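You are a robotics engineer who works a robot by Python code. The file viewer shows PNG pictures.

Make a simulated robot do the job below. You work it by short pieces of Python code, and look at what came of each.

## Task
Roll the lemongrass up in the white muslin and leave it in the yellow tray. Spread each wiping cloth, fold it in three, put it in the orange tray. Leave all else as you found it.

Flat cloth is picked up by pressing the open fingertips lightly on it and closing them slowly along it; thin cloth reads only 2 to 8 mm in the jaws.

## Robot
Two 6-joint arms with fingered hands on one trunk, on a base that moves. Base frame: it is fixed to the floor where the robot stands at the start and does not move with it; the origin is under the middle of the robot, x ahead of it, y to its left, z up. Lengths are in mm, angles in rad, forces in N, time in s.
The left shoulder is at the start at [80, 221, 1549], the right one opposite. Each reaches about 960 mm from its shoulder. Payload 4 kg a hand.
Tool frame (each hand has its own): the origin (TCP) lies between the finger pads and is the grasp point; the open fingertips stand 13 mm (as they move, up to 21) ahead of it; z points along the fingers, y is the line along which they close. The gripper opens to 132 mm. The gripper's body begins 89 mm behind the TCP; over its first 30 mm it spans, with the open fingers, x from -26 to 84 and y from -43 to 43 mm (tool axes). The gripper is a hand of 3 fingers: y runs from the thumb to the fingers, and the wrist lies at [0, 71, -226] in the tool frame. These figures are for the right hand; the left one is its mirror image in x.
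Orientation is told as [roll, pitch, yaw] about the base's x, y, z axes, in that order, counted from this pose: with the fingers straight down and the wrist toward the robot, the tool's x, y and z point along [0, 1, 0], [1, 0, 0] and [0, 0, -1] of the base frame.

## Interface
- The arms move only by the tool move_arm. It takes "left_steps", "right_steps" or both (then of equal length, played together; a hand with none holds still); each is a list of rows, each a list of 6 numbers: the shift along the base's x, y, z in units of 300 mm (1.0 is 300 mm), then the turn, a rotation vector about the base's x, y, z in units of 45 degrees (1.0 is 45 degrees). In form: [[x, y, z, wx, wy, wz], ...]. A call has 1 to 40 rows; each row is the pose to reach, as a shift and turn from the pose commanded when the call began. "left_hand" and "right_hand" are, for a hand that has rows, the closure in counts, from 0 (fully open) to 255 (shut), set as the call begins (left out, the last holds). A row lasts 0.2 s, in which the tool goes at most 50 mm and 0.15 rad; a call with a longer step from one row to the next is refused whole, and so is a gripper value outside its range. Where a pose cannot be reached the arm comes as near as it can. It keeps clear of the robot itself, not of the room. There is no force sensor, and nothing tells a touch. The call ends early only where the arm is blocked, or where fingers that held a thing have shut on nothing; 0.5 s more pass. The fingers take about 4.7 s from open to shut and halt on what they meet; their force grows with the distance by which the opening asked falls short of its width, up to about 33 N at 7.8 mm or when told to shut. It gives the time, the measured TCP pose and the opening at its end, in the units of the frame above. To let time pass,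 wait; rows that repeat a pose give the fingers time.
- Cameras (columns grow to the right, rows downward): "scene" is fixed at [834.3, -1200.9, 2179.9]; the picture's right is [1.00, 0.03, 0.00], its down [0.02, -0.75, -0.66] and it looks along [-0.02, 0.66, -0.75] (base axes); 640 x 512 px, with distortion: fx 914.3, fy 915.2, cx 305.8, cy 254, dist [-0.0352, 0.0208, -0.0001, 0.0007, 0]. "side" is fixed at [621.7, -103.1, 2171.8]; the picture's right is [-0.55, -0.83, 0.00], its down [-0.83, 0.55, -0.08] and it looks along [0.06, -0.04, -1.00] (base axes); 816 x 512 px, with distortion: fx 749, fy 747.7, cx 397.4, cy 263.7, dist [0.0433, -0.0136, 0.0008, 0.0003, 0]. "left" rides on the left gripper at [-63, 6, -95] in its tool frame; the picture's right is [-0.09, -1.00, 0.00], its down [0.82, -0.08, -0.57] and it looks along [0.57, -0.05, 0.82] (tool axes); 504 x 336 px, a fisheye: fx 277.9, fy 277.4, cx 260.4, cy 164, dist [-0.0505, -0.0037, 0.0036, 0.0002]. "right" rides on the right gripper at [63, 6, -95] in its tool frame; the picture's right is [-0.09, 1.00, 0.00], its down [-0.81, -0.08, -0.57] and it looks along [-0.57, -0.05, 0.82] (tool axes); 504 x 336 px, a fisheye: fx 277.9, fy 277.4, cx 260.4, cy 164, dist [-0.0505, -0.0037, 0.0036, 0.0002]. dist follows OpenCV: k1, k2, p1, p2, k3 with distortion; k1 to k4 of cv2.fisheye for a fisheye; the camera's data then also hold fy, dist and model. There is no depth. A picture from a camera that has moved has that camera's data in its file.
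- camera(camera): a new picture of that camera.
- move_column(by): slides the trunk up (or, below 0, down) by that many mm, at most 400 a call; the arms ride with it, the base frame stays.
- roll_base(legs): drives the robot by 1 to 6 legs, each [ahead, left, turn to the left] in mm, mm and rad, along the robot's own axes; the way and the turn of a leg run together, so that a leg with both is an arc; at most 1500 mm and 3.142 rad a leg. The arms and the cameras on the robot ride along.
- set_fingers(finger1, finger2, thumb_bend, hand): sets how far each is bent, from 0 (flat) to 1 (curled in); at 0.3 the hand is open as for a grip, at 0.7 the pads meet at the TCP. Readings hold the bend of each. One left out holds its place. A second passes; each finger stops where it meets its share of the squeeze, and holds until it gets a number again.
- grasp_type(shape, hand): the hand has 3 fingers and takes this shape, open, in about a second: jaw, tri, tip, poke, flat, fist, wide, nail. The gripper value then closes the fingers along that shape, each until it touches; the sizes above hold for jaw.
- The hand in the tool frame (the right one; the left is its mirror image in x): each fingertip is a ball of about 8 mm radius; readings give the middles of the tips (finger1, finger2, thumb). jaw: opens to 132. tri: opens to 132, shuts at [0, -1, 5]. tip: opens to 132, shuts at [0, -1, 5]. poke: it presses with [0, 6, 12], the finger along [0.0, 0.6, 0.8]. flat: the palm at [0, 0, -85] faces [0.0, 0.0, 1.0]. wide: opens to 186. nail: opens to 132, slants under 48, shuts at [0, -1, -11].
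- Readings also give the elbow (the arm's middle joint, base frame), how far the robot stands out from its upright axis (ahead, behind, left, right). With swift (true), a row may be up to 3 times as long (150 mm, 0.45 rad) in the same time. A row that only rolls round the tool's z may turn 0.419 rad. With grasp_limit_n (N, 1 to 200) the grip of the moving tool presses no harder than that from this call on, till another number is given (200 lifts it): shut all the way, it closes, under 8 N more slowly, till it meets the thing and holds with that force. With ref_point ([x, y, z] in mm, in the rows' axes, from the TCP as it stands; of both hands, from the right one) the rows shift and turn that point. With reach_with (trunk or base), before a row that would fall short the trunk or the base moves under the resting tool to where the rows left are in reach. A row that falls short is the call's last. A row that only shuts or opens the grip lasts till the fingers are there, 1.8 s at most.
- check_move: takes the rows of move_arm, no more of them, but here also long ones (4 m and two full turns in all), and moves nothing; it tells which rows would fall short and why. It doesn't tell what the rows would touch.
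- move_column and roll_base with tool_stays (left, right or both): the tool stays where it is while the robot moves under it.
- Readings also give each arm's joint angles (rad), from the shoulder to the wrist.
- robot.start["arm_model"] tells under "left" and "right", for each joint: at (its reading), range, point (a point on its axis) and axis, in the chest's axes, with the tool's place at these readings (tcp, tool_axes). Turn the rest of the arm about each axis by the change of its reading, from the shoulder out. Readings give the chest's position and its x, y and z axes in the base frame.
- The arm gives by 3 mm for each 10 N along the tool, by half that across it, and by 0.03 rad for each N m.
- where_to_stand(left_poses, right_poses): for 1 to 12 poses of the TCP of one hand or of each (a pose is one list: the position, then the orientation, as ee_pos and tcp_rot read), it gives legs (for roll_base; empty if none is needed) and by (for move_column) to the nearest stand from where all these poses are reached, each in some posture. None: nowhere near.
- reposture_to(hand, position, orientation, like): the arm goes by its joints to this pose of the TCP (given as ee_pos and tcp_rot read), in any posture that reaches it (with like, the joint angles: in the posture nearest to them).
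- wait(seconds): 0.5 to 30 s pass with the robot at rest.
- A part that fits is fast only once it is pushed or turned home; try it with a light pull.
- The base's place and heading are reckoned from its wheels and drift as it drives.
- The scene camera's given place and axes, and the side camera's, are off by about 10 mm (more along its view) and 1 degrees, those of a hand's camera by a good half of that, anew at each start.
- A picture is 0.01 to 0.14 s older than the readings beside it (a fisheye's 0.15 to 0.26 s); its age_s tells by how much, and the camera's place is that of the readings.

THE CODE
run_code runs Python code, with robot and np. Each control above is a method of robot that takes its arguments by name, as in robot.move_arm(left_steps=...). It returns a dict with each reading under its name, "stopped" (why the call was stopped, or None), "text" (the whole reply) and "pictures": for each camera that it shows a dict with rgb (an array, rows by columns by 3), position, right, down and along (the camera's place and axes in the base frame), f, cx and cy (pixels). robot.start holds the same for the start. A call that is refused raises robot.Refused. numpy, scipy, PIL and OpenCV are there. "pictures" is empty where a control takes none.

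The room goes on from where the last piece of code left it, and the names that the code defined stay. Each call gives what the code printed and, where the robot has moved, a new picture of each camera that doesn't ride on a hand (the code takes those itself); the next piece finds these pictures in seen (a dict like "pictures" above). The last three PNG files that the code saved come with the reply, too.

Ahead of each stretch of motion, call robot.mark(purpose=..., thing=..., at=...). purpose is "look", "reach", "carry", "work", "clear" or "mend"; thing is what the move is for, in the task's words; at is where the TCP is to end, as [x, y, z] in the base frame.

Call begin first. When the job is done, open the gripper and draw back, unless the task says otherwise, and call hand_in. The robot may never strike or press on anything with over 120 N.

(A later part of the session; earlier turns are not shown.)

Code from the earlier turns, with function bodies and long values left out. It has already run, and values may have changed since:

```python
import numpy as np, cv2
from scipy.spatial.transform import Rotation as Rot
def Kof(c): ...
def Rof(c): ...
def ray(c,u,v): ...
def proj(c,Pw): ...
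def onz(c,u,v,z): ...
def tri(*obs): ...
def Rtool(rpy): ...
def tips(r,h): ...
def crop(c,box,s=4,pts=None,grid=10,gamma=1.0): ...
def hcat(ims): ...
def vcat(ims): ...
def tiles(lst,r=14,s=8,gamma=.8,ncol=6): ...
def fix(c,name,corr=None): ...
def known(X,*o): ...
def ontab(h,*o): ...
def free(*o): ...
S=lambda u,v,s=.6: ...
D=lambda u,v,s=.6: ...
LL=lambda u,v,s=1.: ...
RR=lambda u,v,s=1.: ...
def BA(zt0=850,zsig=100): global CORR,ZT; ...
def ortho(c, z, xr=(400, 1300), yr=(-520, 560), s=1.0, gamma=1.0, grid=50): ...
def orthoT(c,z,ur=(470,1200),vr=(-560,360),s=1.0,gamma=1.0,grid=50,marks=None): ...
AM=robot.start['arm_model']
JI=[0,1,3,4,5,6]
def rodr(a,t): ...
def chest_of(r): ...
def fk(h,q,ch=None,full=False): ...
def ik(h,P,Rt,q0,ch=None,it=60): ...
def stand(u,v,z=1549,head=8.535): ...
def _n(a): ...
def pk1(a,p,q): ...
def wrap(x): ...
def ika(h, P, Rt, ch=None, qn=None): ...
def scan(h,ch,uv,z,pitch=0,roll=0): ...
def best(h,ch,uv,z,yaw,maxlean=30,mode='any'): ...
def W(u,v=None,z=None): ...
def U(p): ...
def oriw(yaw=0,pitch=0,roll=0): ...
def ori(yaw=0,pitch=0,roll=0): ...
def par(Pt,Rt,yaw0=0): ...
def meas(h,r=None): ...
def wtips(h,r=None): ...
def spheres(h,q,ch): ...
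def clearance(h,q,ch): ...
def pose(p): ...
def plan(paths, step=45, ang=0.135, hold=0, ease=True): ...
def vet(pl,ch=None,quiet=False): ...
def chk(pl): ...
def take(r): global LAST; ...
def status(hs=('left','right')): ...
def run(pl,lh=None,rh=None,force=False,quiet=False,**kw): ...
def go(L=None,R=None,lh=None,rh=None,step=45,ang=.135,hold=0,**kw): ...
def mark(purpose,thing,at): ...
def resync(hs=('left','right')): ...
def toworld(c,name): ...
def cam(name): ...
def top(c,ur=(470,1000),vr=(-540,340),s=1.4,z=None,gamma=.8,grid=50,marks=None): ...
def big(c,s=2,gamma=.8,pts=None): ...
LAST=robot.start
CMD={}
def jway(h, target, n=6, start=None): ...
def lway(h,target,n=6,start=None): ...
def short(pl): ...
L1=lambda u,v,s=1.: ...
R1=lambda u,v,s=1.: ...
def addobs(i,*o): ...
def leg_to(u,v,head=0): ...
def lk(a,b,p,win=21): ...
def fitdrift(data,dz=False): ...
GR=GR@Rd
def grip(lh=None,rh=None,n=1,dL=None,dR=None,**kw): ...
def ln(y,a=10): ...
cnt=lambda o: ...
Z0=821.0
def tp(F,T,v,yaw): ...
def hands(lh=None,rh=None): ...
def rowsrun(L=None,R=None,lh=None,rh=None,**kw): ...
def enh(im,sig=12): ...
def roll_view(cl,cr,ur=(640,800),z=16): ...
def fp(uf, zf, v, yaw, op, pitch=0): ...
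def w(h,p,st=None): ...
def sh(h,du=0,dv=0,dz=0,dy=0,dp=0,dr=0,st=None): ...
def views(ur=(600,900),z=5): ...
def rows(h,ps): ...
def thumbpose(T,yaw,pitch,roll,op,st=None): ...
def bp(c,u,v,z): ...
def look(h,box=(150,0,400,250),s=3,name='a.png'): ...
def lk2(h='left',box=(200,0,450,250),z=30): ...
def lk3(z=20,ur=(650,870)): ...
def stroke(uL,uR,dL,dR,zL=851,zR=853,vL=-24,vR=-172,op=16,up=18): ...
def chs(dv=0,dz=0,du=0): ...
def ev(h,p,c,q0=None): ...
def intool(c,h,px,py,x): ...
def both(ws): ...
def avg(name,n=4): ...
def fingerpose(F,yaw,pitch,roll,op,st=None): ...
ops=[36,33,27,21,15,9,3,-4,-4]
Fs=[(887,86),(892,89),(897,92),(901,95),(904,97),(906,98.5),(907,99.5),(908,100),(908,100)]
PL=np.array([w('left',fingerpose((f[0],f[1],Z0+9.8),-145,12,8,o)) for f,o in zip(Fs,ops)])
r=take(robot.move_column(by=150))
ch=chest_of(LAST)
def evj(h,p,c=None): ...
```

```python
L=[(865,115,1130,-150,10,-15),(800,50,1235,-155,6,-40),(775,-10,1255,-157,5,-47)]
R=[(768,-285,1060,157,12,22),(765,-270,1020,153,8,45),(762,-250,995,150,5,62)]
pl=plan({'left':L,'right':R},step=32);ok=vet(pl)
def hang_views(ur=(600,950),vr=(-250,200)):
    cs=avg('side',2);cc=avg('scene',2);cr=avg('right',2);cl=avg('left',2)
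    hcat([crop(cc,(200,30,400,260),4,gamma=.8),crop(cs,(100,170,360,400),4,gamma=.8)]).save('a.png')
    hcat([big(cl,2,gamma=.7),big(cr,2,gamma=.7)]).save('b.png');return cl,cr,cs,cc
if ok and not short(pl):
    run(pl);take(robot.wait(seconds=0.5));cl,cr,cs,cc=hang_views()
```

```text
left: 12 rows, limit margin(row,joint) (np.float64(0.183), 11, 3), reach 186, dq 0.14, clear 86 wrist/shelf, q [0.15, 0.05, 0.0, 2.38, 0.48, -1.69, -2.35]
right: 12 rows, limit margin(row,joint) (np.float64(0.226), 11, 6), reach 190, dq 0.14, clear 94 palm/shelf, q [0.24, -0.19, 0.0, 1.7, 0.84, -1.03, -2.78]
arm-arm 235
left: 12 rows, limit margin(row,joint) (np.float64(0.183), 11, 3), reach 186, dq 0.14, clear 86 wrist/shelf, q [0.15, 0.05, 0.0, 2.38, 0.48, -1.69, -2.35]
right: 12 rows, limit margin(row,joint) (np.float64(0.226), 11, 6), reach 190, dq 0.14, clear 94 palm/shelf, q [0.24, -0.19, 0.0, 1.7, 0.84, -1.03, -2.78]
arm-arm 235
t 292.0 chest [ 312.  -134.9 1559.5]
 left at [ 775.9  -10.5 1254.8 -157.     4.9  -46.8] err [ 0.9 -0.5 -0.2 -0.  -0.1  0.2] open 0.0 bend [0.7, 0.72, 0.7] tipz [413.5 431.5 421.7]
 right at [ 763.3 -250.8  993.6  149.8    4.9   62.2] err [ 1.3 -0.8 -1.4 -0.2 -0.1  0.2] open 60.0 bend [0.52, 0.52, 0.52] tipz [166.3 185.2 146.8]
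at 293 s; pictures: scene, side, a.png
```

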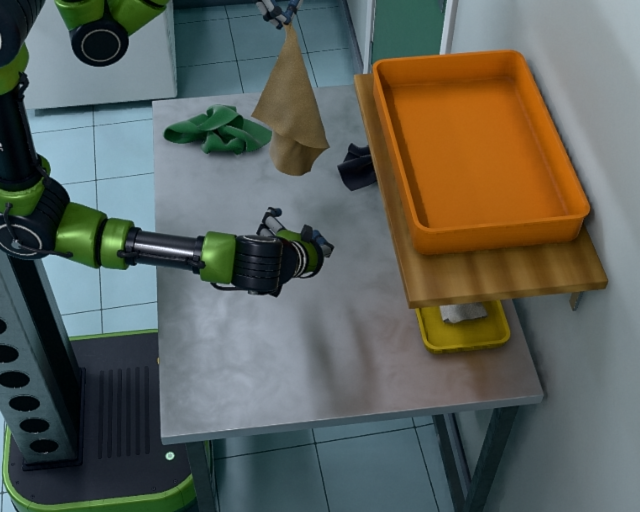

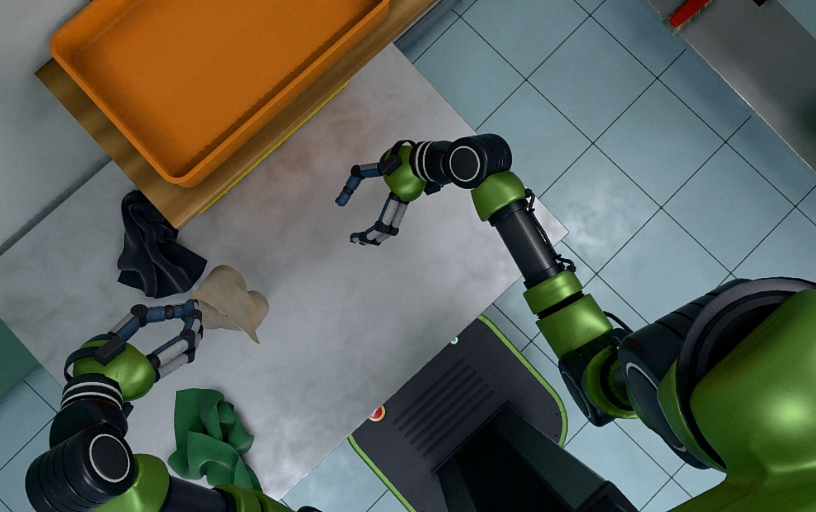

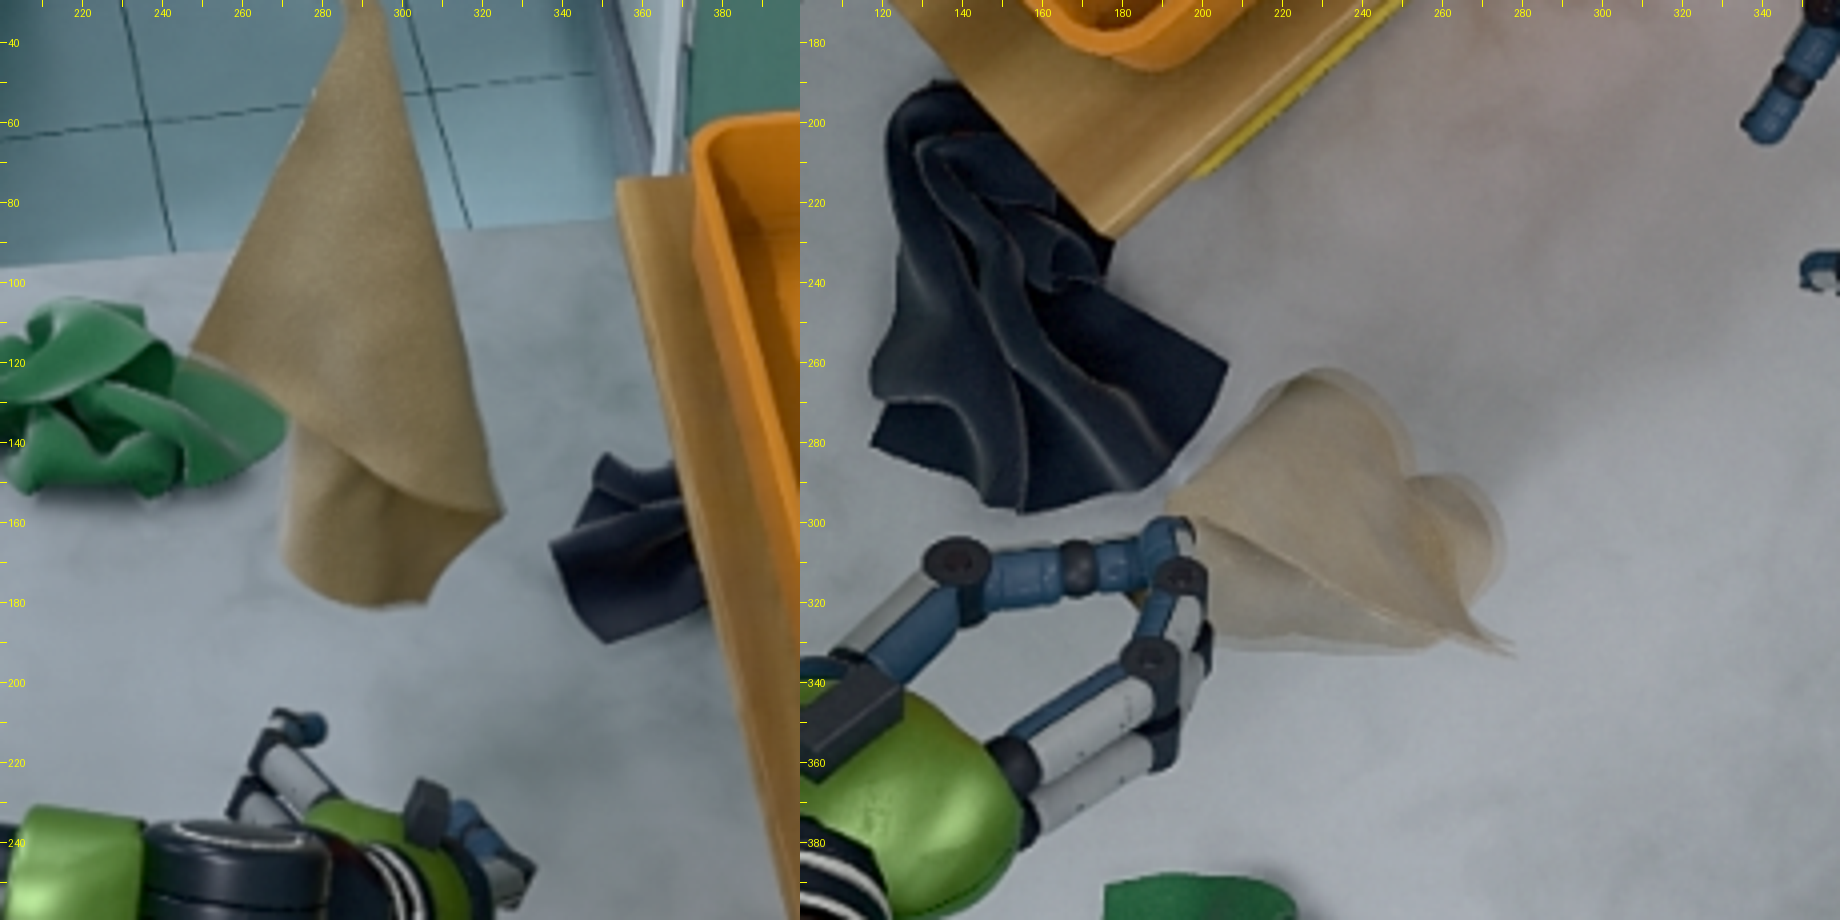

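```python
def hang_views(b1=(200,0,400,230),b2=(120,200,340,400)):
    cs=cam('side');cc=cam('scene');cr=cam('right');cl=cam('left')
    hcat([crop(cc,b1,4,gamma=.8),crop(cs,b2,4,gamma=.8)]).save('a.png')
    hcat([crop(cl,(60,0,460,336),2,gamma=.7,grid=20),crop(cr,(60,0,460,336),2,gamma=.7,grid=20)]).save('b.png');return cl,cr,cs,cc
cl,cr,cs,cc=hang_views()
import time
c2=cam('side');print(np.abs(c2['rgb'][250:350,190:290].astype(int)-cs['rgb'][250:350,190:290]).mean())
```

```text
3.4309
at 297 s; pictures: a.png, b.png
```

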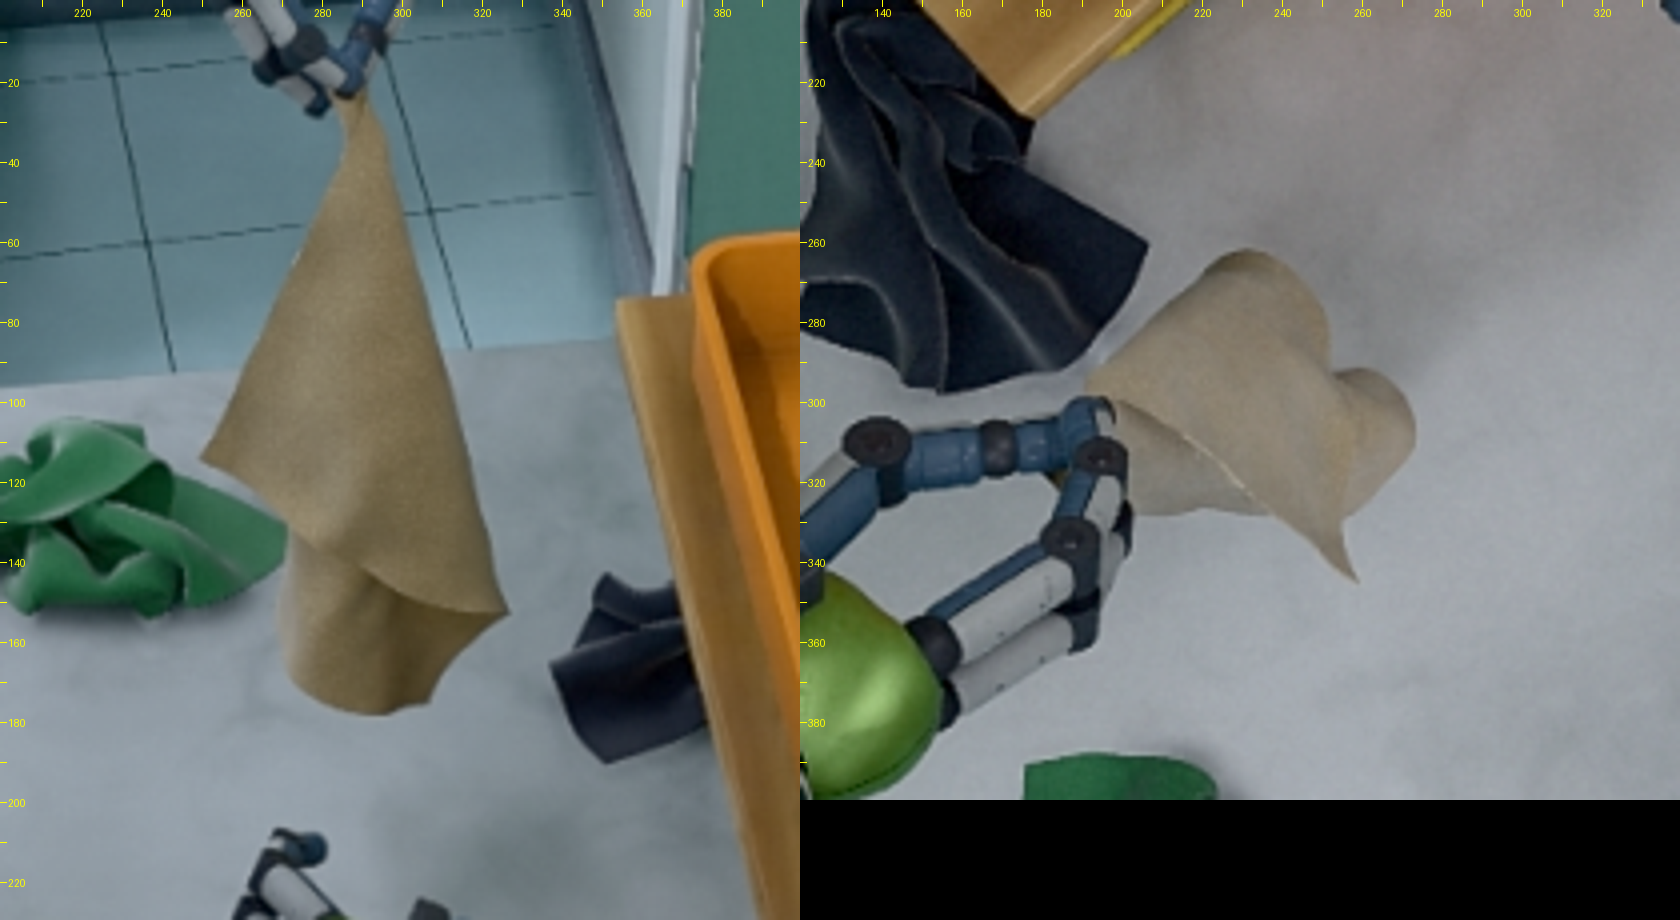

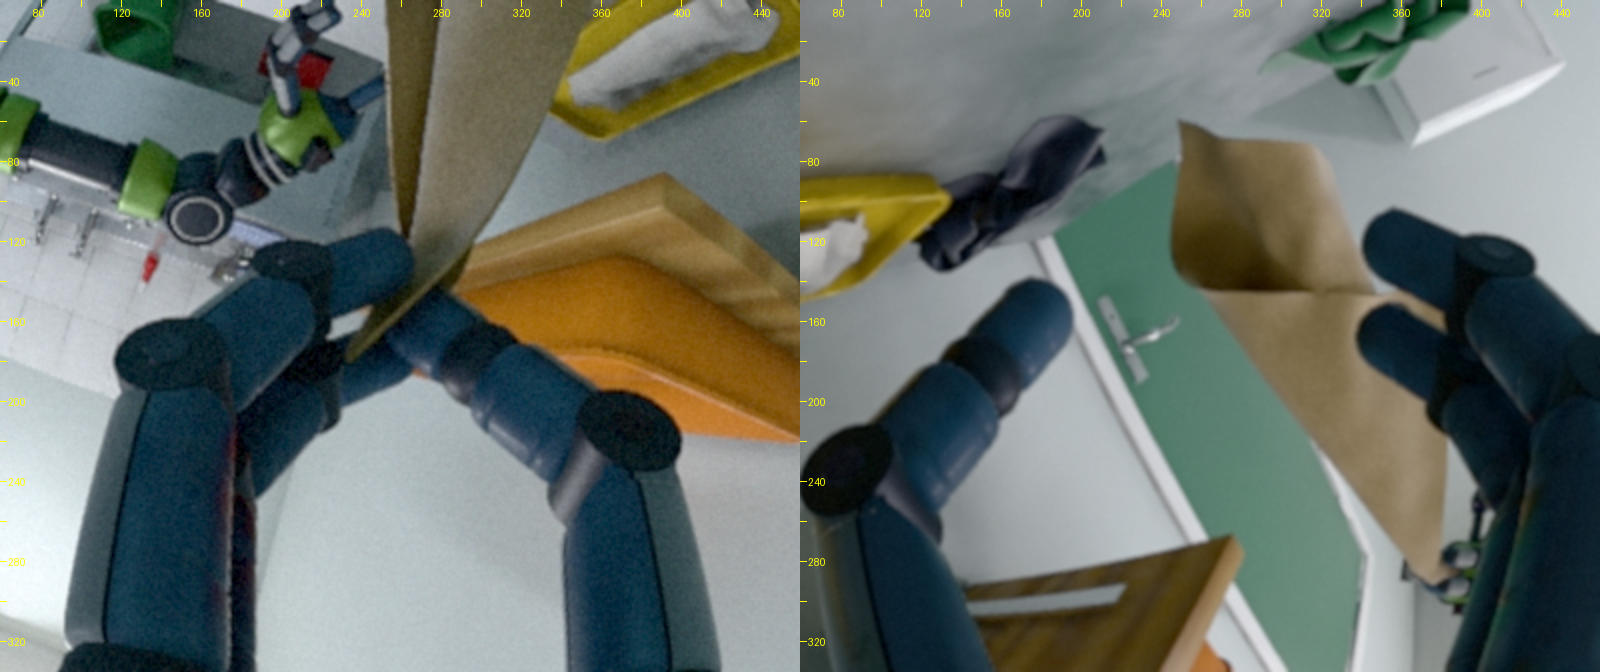

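```python
X=tri((cc,249,114),(cs,259,345));print('X',X,'bottom',tri((cc,307,175),(cr,249,60)),'pinch',wtips('left').mean(0))
ims=[];ts=[]
for i in range(6):
    r=take(robot.wait(seconds=0.5));ts.append(r['t']);ims.append(crop(cam('side'),(190,250,290,360),3,gamma=.8))
vcat([hcat(ims[:3]),hcat(ims[3:])]).save('a.png');print(ts)
```

```text
X (array([ 707.1,  -16.8, 1054.2]), [0.4, 0.4]) bottom (array([814.5, -12.6, 878.7]), [0.8, 0.8]) pinch [ 774.   -14.7 1252.1]
[298.9, 299.6, 300.2, 300.9, 301.4, 301.9]
at 302 s; pictures: scene, side, a.png
```

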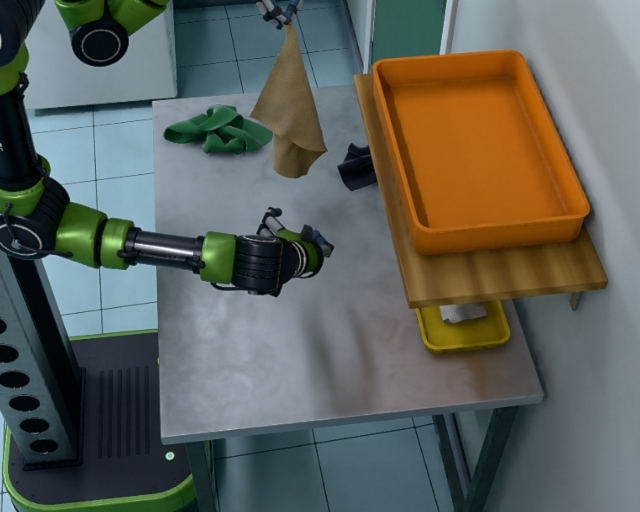

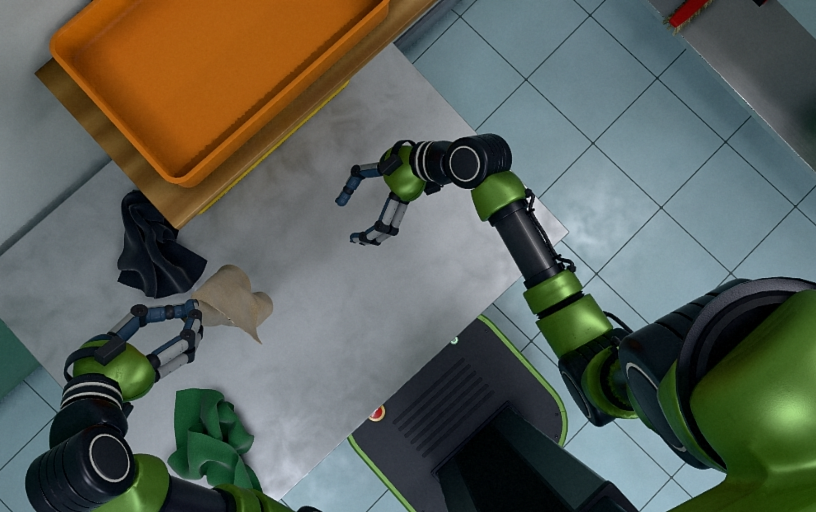

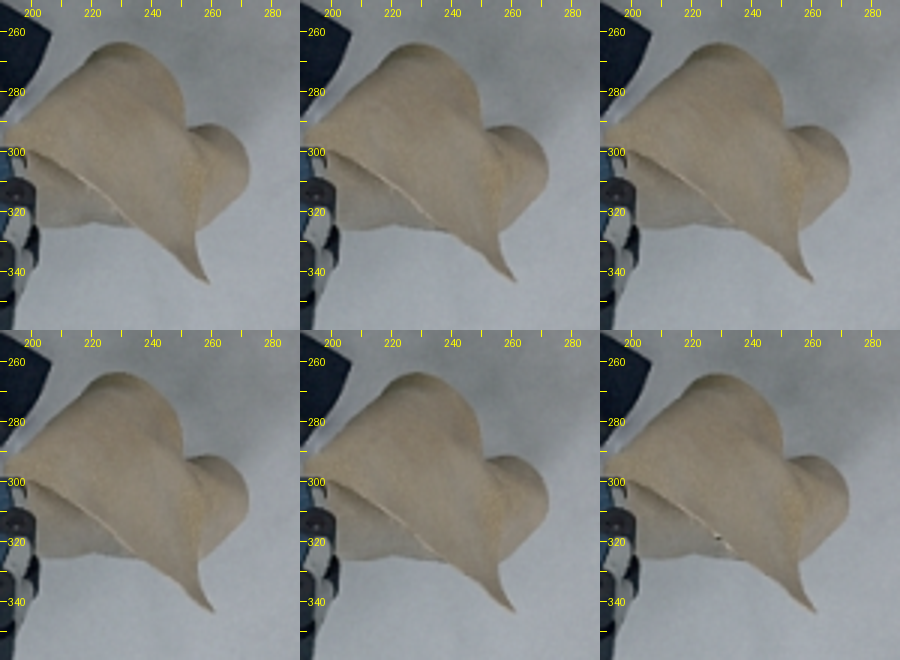

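```python
cl,cr,cs,cc=hang_views((235,60,345,190),(190,250,300,360))
hcat([crop(cc,(235,60,345,190),7,gamma=.8),crop(cs,(190,250,300,360),7,gamma=.8)]).save('a.png')
def epi(c1,p,c2,zs): 
    P=np.array([onz(c1,p[0],p[1],z) for z in zs]);return P,proj(c2,P)
for p in((260,121),(270,128),(280,135),(290,142),(258,95),(268,75)):
    P,q=epi(cc,p,cs,[990,1010,1030,1050,1070,1100,1130,1160]);print(p,[(int(a[2]),int(b[0]),int(b[1])) for a,b in zip(P,q)])
```

```text
(260, 121) [(990, 233, 355), (1010, 241, 346), (1030, 250, 337), (1050, 260, 328), (1070, 269, 318), (1100, 284, 303), (1130, 300, 287), (1160, 317, 271)]
(270, 128) [(990, 236, 337), (1010, 245, 328), (1030, 254, 319), (1050, 263, 310), (1070, 273, 301), (1100, 288, 286), (1130, 304, 270), (1160, 320, 253)]
(280, 135) [(990, 239, 319), (1010, 248, 311), (1030, 257, 302), (1050, 266, 293), (1070, 276, 283), (1100, 291, 268), (1130, 307, 253), (1160, 323, 236)]
(290, 142) [(990, 243, 302), (1010, 251, 294), (1030, 260, 285), (1050, 270, 276), (1070, 279, 266), (1100, 294, 252), (1130, 310, 236), (1160, 327, 220)]
(258, 95) [(990, 194, 387), (1010, 203, 378), (1030, 212, 369), (1050, 221, 360), (1070, 231, 350), (1100, 246, 335), (1130, 262, 319), (1160, 279, 302)]
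(268, 75) [(990, 154, 401), (1010, 163, 392), (1030, 172, 383), (1050, 181, 374), (1070, 191, 364), (1100, 207, 349), (1130, 223, 333), (1160, 240, 316)]
at 302 s; pictures: b.png, a.png
```

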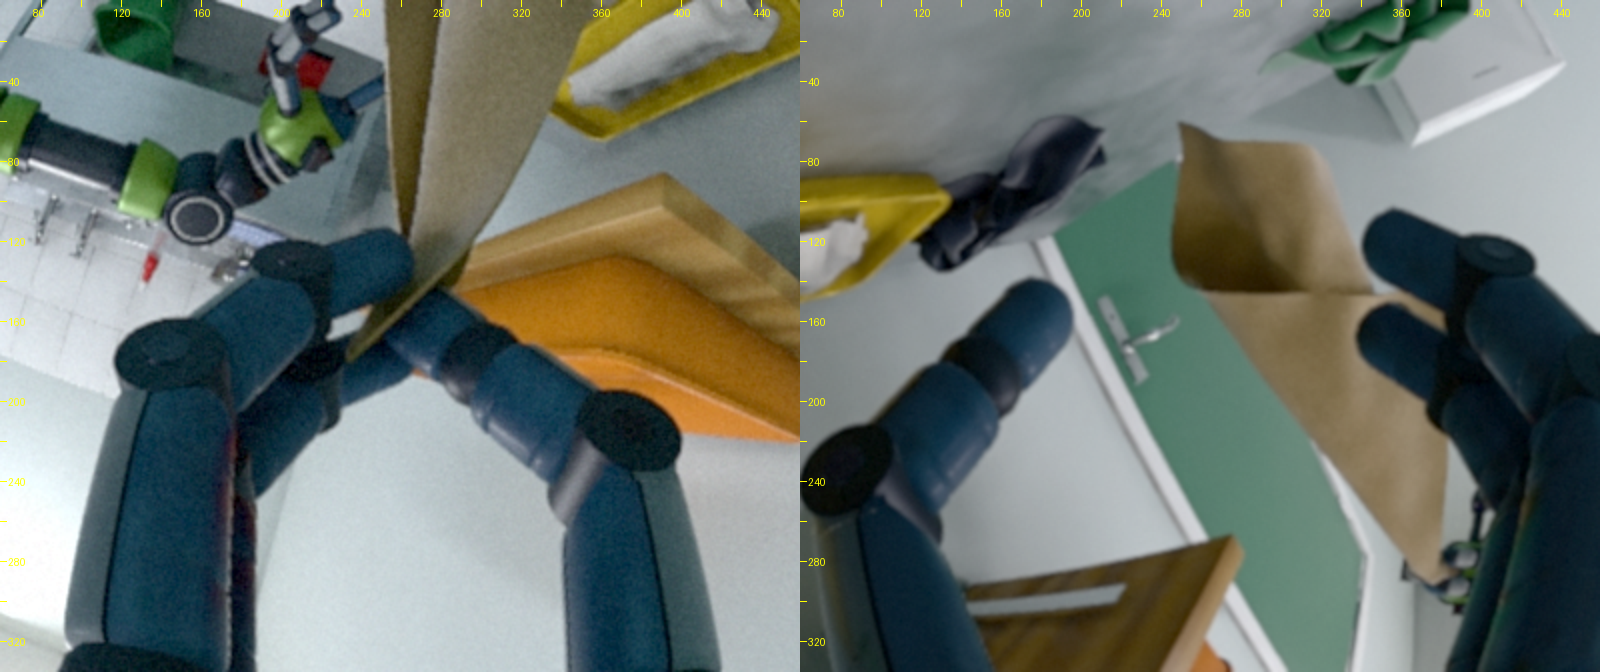

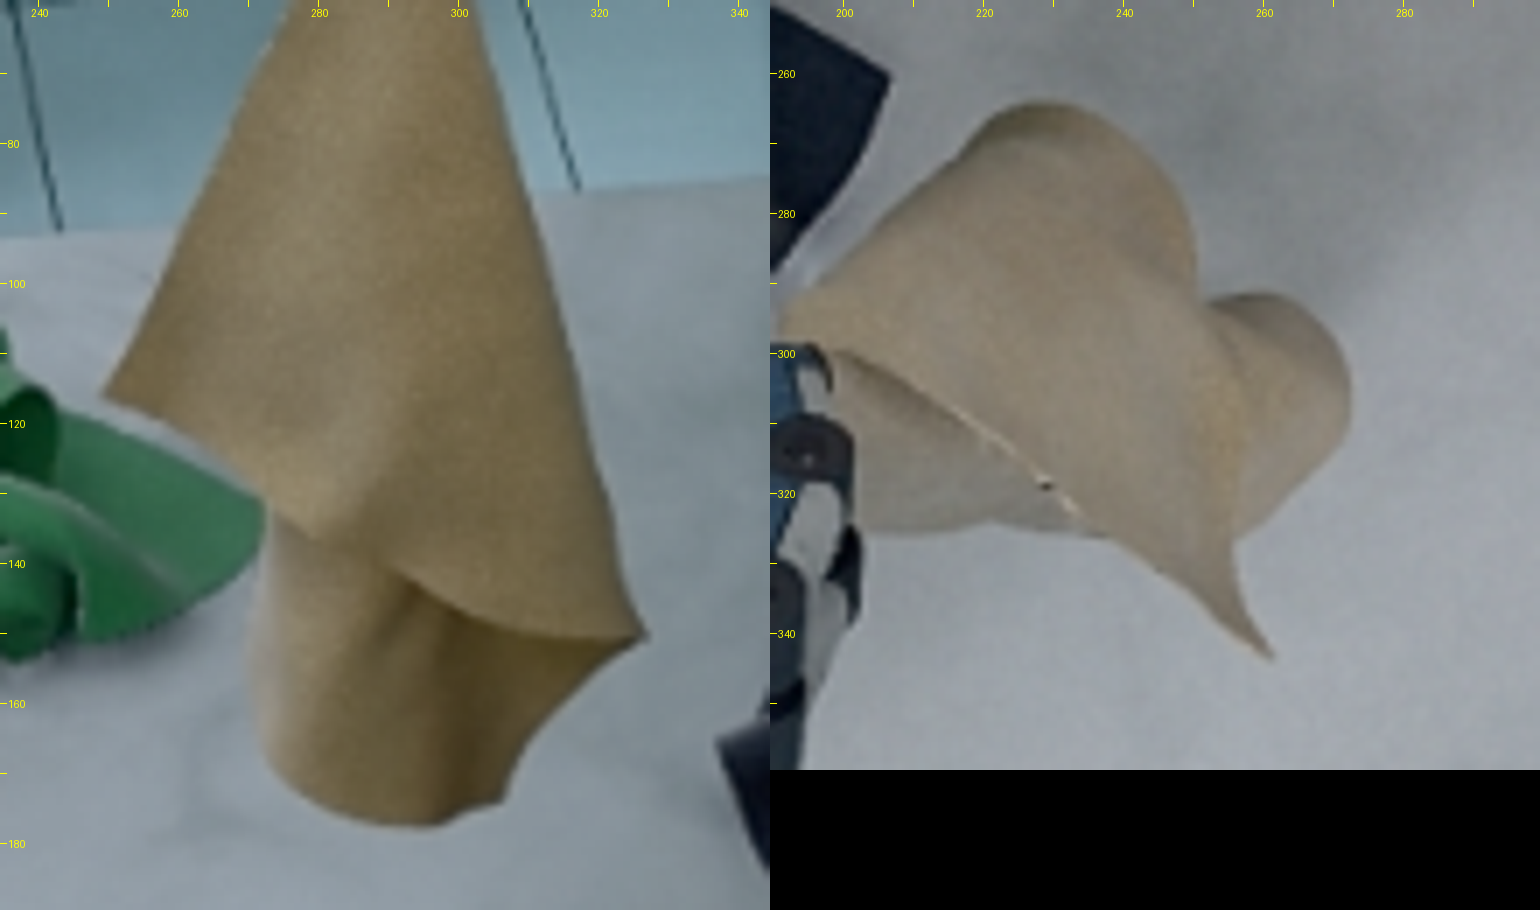

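```python
X=tri((cc,249,116),(cs,261,343.5))[0];S1=onz(cc,260,121,1042);S2=onz(cc,270,128,1035);PLp=wtips('left').mean(0)
t=(PLp-X)/np.linalg.norm(PLp-X);s=S1-X;s-=t*(s@t);s/=np.linalg.norm(s);print(X,S1,S2,t,s,np.cross(t,s))
def zy(P,z,y,yaw0=0):
    z=np.array(z,float)/np.linalg.norm(z);y=np.array(y,float);y-=z*(y@z);y/=np.linalg.norm(y);R=np.c_[np.cross(y,z),y,z]
    return par(W(P),GR@R,yaw0)
def azel(a,e): a,e=np.radians([a,e]);return np.array([np.cos(a)*np.cos(e),np.sin(a)*np.cos(e),np.sin(e)])
def slerp_way(h,poses,n=4,start=None):
    # waypoints on geodesics between poses
    o=[];s0=np.array(CMD[h] if start is None else start,float)
    for p in poses:
        p=np.array(p[:6],float);R0=oriw(*s0[3:]);rv=Rot.from_matrix(oriw(*p[3:])@R0.T).as_rotvec();y=s0[3]
        for a in np.linspace(0,1,n+1)[1:]:
            q=par(W(s0[:3]+(p[:3]-s0[:3])*a),GR@Rot.from_rotvec(rv*a).as_matrix()@R0,y);y=q[3];o.append(tuple(q))
        s0=np.array(o[-1])
    return o
G=X+13*t+13*s
for az in(15,30,45,60):
  for el in(-15,-35):
    z=azel(az,el);g=zy(G,z,azel(az+90,0),150);pre=g.copy();pre[:3]-=55*z
    print(az,el,np.round(g))
    pl=plan({'right':slerp_way('right',[pre,g,(770,-235,1180,155,5,25)],3)},step=35);vet(pl)
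```

```text
[ 706.8  -20.2 1052.3] [ 725.8  -24.8 1042. ] [ 742.8  -38.5 1035. ] [0.3 0.  0.9] [ 0.9 -0.2 -0.3] [ 0.2  1.  -0.1]
15 -15 [ 723.  -23. 1061.  105.   72.   19.]
right: 20 rows, limit margin(row,joint) (np.float64(0.181), 8, 5), reach 159, dq 0.91, clear 111 palm/o_front, q [-0.18, -0.02, 0.0, 2.35, -0.05, -1.61, -2.39]
15 -35 [ 723.  -23. 1061.  105.   53.   14.]
right: 18 rows, limit margin(row,joint) (np.float64(0.136), 7, 5), reach 193, dq 0.59, clear 111 palm/o_front, q [-0.18, -0.02, 0.0, 2.35, -0.05, -1.61, -2.39]
30 -15 [ 723.  -23. 1061.  120.   65.   37.]
right: 17 rows, limit margin(row,joint) (np.float64(0.203), 15, 3), reach 193, dq 0.97, clear 111 palm/o_front, q [-0.18, -0.02, 0.0, 2.35, -0.05, -1.61, -2.39]
30 -35 [ 723.  -23. 1061.  120.   48.   28.]
right: 16 rows, limit margin(row,joint) (np.float64(0.213), 14, 3), reach 229, dq 0.56, clear 111 palm/o_front, q [-0.18, -0.02, 0.0, 2.35, -0.05, -1.61, -2.39]
45 -15 [ 723.  -23. 1061.  135.   53.   53.]
right: 16 rows, limit margin(row,joint) (np.float64(0.21), 14, 3), reach 215, dq 1.00, clear 111 palm/o_front, q [-0.18, -0.02, 0.0, 2.35, -0.05, -1.61, -2.39]
45 -35 [ 723.  -23. 1061.  135.   39.   39.]
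right: 16 rows, limit margin(row,joint) (np.float64(0.219), 14, 3), reach 224, dq 0.49, clear 111 palm/o_front, q [-0.18, -0.02, 0.0, 2.35, -0.05, -1.61, -2.39]
60 -15 [ 723.  -23. 1061.  150.   38.   65.]
right: 15 rows, limit margin(row,joint) (np.float64(0.219), 13, 3), reach 213, dq 1.26, clear 111 palm/o_front, q [-0.18, -0.02, 0.0, 2.35, -0.05, -1.61, -2.39]
60 -35 [ 723.  -23. 1061.  150.   28.   48.]
right: 16 rows, limit margin(row,joint) (np.float64(0.22), 15, 3), reach 219, dq 0.37, clear 111 palm/o_front, q [-0.18, -0.02, 0.0, 2.35, -0.05, -1.61, -2.39]
at 302 s; pictures: none, as the robot has not moved
```

```python
print(LAST['right_joint angles'],LAST['left_elbow'],U(np.array(LAST['left_elbow'])))
q0=np.array(LAST['right_joint angles']);ch=chest_of(LAST)
for az in(0,15,30,45):
  for el in(0,-20,-40):
    z=azel(az,el);g=zy(G,z,azel(az+90,0),150)
    q,mg,rs=ika('right',*pose(g),ch,np.array([-.4,-.3,0,2.0,-.8,-1,-1.6]));print(az,el,np.round(q,2),round(mg,2),[np.round(x[0]).tolist() for x in spheres('right',q,ch) if x[2] in('elbow','wrist')][:2])
q,mg,rs=ika('right',*pose(np.array((770,-235,1180,155,5,25.))),ch,q0);print(np.round(q,2))
```

```text
[0.246, -0.195, 0.0, 1.707, 0.84, -1.031, -2.777] [421.0, 163.0, 1187.0] [ 445.4   94.7 1187. ]
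0 0 [-1.3  0.2  0.   1.1 -1.4 -2.   0.3] 0.03 [[413.0, -256.0, 1197.0], [492.0, 42.0, 1037.0]]
0 -20 [-1.3  0.1  0.   1.4 -1.3 -2.  -0.1] 0.04 [[411.0, -276.0, 1192.0], [503.0, 49.0, 1114.0]]
0 -40 [-1.2  0.1  0.   1.6 -1.1 -2.  -0.4] -0.02 [[421.0, -270.0, 1194.0], [540.0, 56.0, 1184.0]]
15 0 [-1.3 -0.   0.   1.3 -1.5 -1.7  0.3] 0.29 [[396.0, -321.0, 1185.0], [484.0, -18.0, 1037.0]]
15 -20 [-1.3 -0.   0.   1.6 -1.3 -1.7 -0.2] 0.3 [[393.0, -333.0, 1184.0], [493.0, -8.0, 1114.0]]
15 -40 [-1.2  0.   0.   1.7 -1.1 -1.8 -0.6] 0.21 [[403.0, -315.0, 1186.0], [528.0, 9.0, 1184.0]]
30 0 [-1.2 -0.2  0.   1.5 -1.6 -1.4  0.3] 0.62 [[379.0, -375.0, 1184.0], [491.0, -80.0, 1037.0]]
30 -20 [-1.2 -0.2  0.   1.7 -1.3 -1.4 -0.2] 0.62 [[375.0, -383.0, 1184.0], [498.0, -65.0, 1114.0]]
30 -40 [-1.1 -0.1  0.   1.9 -1.  -1.5 -0.7] 0.48 [[386.0, -356.0, 1183.0], [528.0, -39.0, 1185.0]]
45 0 [-1.1 -0.3  0.   1.6 -1.8 -1.   0.3] 0.81 [[355.0, -410.0, 1188.0], [514.0, -140.0, 1037.0]]
45 -20 [-1.  -0.3  0.   1.8 -1.3 -1.  -0.4] 0.75 [[351.0, -416.0, 1190.0], [516.0, -120.0, 1114.0]]
45 -40 [-1.  -0.2  0.   1.9 -0.9 -1.2 -0.9] 0.63 [[367.0, -385.0, 1185.0], [540.0, -84.0, 1186.0]]
[-0.2 -0.   0.   2.4 -0.1 -1.6 -2.4]
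at 302 s; pictures: none, as the robot has not moved
```

```python
status()
import os
print(os.getcwd(), os.listdir('.')[:80])
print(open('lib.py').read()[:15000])
```

```text
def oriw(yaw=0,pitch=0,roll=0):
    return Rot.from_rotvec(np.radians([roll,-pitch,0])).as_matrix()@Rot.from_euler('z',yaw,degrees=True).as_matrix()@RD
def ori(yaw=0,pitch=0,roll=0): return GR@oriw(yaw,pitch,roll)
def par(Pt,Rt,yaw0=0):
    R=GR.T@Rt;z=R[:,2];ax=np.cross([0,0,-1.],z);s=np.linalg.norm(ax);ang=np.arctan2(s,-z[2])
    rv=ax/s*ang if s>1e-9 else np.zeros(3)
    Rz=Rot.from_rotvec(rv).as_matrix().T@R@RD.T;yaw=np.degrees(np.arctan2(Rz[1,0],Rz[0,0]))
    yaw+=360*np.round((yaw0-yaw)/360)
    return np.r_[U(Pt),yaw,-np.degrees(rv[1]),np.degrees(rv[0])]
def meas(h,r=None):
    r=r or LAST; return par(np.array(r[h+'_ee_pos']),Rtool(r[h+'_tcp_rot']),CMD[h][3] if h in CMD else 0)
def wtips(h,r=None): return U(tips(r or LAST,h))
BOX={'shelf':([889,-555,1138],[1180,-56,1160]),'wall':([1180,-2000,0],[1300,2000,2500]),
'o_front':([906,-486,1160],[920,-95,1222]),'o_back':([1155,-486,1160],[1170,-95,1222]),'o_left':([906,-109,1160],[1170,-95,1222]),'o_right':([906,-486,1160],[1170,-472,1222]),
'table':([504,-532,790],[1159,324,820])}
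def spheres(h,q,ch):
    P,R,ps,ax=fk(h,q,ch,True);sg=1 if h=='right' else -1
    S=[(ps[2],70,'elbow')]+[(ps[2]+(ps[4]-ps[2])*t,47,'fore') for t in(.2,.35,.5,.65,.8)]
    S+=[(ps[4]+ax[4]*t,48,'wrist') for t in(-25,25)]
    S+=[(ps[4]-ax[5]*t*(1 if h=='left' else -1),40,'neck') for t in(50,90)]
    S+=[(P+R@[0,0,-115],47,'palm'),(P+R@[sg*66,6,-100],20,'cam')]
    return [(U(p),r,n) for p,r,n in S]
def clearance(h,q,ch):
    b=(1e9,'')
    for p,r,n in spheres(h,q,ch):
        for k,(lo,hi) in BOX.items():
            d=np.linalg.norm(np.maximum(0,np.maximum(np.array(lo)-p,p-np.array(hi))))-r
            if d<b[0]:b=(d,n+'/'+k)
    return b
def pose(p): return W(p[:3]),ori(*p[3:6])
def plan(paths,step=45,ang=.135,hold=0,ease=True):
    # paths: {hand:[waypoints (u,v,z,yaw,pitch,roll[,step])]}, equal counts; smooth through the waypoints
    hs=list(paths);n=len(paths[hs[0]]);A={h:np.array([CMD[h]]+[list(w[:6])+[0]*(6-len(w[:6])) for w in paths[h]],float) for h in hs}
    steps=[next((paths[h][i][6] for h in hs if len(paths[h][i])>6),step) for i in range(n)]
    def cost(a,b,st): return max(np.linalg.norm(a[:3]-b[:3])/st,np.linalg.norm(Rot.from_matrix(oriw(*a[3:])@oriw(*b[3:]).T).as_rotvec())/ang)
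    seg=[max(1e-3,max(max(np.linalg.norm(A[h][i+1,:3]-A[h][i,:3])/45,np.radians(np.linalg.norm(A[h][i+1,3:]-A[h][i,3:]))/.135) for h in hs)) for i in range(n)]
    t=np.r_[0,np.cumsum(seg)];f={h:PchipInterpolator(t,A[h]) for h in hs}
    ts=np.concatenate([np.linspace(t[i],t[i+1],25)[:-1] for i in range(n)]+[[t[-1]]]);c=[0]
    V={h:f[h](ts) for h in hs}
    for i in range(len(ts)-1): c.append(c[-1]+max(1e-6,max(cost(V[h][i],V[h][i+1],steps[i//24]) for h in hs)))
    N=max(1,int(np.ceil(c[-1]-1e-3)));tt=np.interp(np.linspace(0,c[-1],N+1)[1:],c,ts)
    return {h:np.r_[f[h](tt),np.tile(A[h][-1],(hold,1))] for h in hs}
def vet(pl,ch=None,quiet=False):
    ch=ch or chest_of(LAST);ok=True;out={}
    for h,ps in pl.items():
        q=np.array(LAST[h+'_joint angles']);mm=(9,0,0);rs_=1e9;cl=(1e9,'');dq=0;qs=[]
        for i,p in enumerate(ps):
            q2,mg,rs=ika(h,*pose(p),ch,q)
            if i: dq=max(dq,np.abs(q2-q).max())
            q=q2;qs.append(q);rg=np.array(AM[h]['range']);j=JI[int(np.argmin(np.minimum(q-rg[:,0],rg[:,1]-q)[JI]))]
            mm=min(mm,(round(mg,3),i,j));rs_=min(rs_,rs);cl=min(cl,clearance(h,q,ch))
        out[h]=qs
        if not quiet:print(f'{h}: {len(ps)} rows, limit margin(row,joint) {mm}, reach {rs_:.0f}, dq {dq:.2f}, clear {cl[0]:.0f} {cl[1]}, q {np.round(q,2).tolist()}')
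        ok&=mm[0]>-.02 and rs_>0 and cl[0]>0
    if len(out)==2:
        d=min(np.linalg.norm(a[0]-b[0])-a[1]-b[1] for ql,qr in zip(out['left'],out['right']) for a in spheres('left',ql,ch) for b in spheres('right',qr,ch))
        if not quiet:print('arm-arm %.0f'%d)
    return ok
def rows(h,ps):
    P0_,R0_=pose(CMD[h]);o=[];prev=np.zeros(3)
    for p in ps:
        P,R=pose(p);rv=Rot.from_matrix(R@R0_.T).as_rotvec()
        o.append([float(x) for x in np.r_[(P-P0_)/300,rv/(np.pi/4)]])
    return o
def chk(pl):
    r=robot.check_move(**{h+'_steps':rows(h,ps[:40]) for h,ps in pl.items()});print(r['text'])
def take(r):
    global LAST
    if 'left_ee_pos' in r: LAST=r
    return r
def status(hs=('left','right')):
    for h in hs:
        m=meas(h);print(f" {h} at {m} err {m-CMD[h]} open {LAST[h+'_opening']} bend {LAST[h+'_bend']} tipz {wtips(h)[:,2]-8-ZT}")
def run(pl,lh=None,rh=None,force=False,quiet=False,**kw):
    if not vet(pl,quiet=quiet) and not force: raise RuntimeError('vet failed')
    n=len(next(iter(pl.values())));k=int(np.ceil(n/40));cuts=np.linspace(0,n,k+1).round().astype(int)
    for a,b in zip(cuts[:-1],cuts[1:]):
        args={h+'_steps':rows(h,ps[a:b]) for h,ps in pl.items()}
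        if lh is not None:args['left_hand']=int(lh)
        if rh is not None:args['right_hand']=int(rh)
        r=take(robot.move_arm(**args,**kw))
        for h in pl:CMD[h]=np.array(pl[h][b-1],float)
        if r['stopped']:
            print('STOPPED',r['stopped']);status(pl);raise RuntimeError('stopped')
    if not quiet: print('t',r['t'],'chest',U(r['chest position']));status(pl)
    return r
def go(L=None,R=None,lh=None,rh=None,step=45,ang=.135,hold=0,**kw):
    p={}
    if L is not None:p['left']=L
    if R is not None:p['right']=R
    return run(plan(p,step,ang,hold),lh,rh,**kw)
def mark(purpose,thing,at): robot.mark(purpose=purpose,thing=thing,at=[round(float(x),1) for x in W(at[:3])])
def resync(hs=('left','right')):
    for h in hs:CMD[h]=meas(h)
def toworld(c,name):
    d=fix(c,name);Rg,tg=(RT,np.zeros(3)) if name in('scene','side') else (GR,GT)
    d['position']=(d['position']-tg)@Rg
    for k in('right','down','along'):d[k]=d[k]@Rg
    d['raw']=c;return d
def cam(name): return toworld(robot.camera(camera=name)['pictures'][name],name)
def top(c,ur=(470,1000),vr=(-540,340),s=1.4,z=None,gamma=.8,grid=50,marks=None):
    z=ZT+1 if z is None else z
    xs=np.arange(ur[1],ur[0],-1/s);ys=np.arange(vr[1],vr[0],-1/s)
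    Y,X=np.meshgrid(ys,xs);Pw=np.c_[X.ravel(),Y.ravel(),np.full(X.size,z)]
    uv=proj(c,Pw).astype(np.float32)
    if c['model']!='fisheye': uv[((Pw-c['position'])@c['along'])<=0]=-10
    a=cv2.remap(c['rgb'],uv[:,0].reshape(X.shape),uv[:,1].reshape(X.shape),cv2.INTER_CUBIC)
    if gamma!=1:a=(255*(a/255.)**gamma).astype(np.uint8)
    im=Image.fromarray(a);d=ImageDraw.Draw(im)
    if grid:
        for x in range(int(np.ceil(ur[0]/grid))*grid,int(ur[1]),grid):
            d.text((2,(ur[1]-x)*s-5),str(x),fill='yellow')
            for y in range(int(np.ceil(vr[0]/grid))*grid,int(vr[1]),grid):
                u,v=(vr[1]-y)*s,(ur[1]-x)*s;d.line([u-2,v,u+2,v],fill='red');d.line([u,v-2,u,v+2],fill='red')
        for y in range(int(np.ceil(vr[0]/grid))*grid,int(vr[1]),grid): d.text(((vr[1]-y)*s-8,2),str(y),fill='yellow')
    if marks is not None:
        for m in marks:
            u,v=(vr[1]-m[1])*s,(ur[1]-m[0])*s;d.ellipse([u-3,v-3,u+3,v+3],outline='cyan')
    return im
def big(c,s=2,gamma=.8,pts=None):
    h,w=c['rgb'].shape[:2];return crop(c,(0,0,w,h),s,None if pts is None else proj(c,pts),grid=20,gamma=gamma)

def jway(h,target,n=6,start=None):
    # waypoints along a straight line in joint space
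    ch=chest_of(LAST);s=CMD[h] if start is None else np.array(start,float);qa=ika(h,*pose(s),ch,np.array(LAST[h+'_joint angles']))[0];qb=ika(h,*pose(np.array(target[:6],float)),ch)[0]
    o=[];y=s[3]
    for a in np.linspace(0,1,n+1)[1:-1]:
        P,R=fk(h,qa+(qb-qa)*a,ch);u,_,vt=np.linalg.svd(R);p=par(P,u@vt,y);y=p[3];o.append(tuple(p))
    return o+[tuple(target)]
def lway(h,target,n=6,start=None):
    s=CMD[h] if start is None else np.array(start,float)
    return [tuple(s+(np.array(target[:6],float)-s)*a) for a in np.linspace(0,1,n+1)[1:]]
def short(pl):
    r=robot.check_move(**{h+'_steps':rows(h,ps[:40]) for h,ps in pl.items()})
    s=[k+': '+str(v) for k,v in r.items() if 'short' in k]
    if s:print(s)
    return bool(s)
at 302 s; pictures: none, as the robot has not moved
```

```python
status()
import inspect,types
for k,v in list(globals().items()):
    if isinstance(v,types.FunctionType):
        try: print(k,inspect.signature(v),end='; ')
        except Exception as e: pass
cl,cr,cs,cc=cam('left'),cam('right'),cam('side'),cam('scene')
big(cs,2).save('a.png');big(cc,2).save('b.png');hcat([big(cl,1),big(cr,1)]).save('c.png')
```

```text
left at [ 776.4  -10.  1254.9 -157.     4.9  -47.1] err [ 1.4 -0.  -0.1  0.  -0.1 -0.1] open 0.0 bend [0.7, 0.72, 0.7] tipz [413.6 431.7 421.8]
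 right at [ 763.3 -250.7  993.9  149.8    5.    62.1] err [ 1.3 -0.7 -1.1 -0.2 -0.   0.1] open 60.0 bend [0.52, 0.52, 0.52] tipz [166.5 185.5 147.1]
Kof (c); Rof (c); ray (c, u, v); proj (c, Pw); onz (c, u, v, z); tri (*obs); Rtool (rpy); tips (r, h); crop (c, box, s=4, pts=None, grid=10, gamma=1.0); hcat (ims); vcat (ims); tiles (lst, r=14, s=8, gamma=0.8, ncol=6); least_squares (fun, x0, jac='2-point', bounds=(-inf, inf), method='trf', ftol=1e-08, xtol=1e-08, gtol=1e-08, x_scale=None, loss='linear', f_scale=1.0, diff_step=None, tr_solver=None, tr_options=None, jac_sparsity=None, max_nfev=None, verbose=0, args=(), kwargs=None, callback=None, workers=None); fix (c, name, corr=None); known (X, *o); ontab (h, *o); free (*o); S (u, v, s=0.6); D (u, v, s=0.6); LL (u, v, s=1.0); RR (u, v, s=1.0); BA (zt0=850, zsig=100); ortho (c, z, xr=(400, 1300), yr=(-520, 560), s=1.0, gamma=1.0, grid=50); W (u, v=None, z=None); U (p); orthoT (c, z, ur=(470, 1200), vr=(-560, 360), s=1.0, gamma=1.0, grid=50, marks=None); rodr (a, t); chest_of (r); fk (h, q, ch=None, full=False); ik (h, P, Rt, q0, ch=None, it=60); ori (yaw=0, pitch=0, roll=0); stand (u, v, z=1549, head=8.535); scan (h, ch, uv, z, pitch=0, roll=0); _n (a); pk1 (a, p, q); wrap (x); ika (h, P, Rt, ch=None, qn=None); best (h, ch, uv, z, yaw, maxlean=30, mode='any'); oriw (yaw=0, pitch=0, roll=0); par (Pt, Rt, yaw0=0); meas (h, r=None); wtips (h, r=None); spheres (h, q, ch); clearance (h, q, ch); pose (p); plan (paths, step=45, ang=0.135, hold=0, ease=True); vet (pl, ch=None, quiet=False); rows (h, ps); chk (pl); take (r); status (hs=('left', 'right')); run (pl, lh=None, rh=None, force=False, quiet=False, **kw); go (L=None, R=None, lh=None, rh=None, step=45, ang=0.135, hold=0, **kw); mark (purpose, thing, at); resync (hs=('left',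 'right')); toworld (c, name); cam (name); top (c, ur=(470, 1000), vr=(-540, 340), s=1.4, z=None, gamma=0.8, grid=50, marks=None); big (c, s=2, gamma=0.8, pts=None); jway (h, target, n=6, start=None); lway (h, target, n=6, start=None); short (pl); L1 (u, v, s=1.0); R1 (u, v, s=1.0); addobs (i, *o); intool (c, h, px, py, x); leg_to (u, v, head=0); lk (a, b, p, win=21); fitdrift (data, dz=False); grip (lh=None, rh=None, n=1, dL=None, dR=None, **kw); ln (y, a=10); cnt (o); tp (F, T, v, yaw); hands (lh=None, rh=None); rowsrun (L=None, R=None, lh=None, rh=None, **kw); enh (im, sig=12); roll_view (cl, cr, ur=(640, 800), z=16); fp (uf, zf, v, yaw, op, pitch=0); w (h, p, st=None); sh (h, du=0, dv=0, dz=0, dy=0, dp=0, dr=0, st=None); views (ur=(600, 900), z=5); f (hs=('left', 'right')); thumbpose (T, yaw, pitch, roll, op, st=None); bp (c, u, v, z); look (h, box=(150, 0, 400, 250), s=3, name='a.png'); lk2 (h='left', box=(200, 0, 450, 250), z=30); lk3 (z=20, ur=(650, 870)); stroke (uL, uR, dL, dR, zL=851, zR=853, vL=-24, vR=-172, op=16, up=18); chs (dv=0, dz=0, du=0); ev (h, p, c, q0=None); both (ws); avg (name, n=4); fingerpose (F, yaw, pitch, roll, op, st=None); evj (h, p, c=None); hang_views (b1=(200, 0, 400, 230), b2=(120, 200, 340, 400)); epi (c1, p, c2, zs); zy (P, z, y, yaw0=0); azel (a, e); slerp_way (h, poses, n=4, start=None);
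at 302 s; pictures: a.png, b.png, c.png
```

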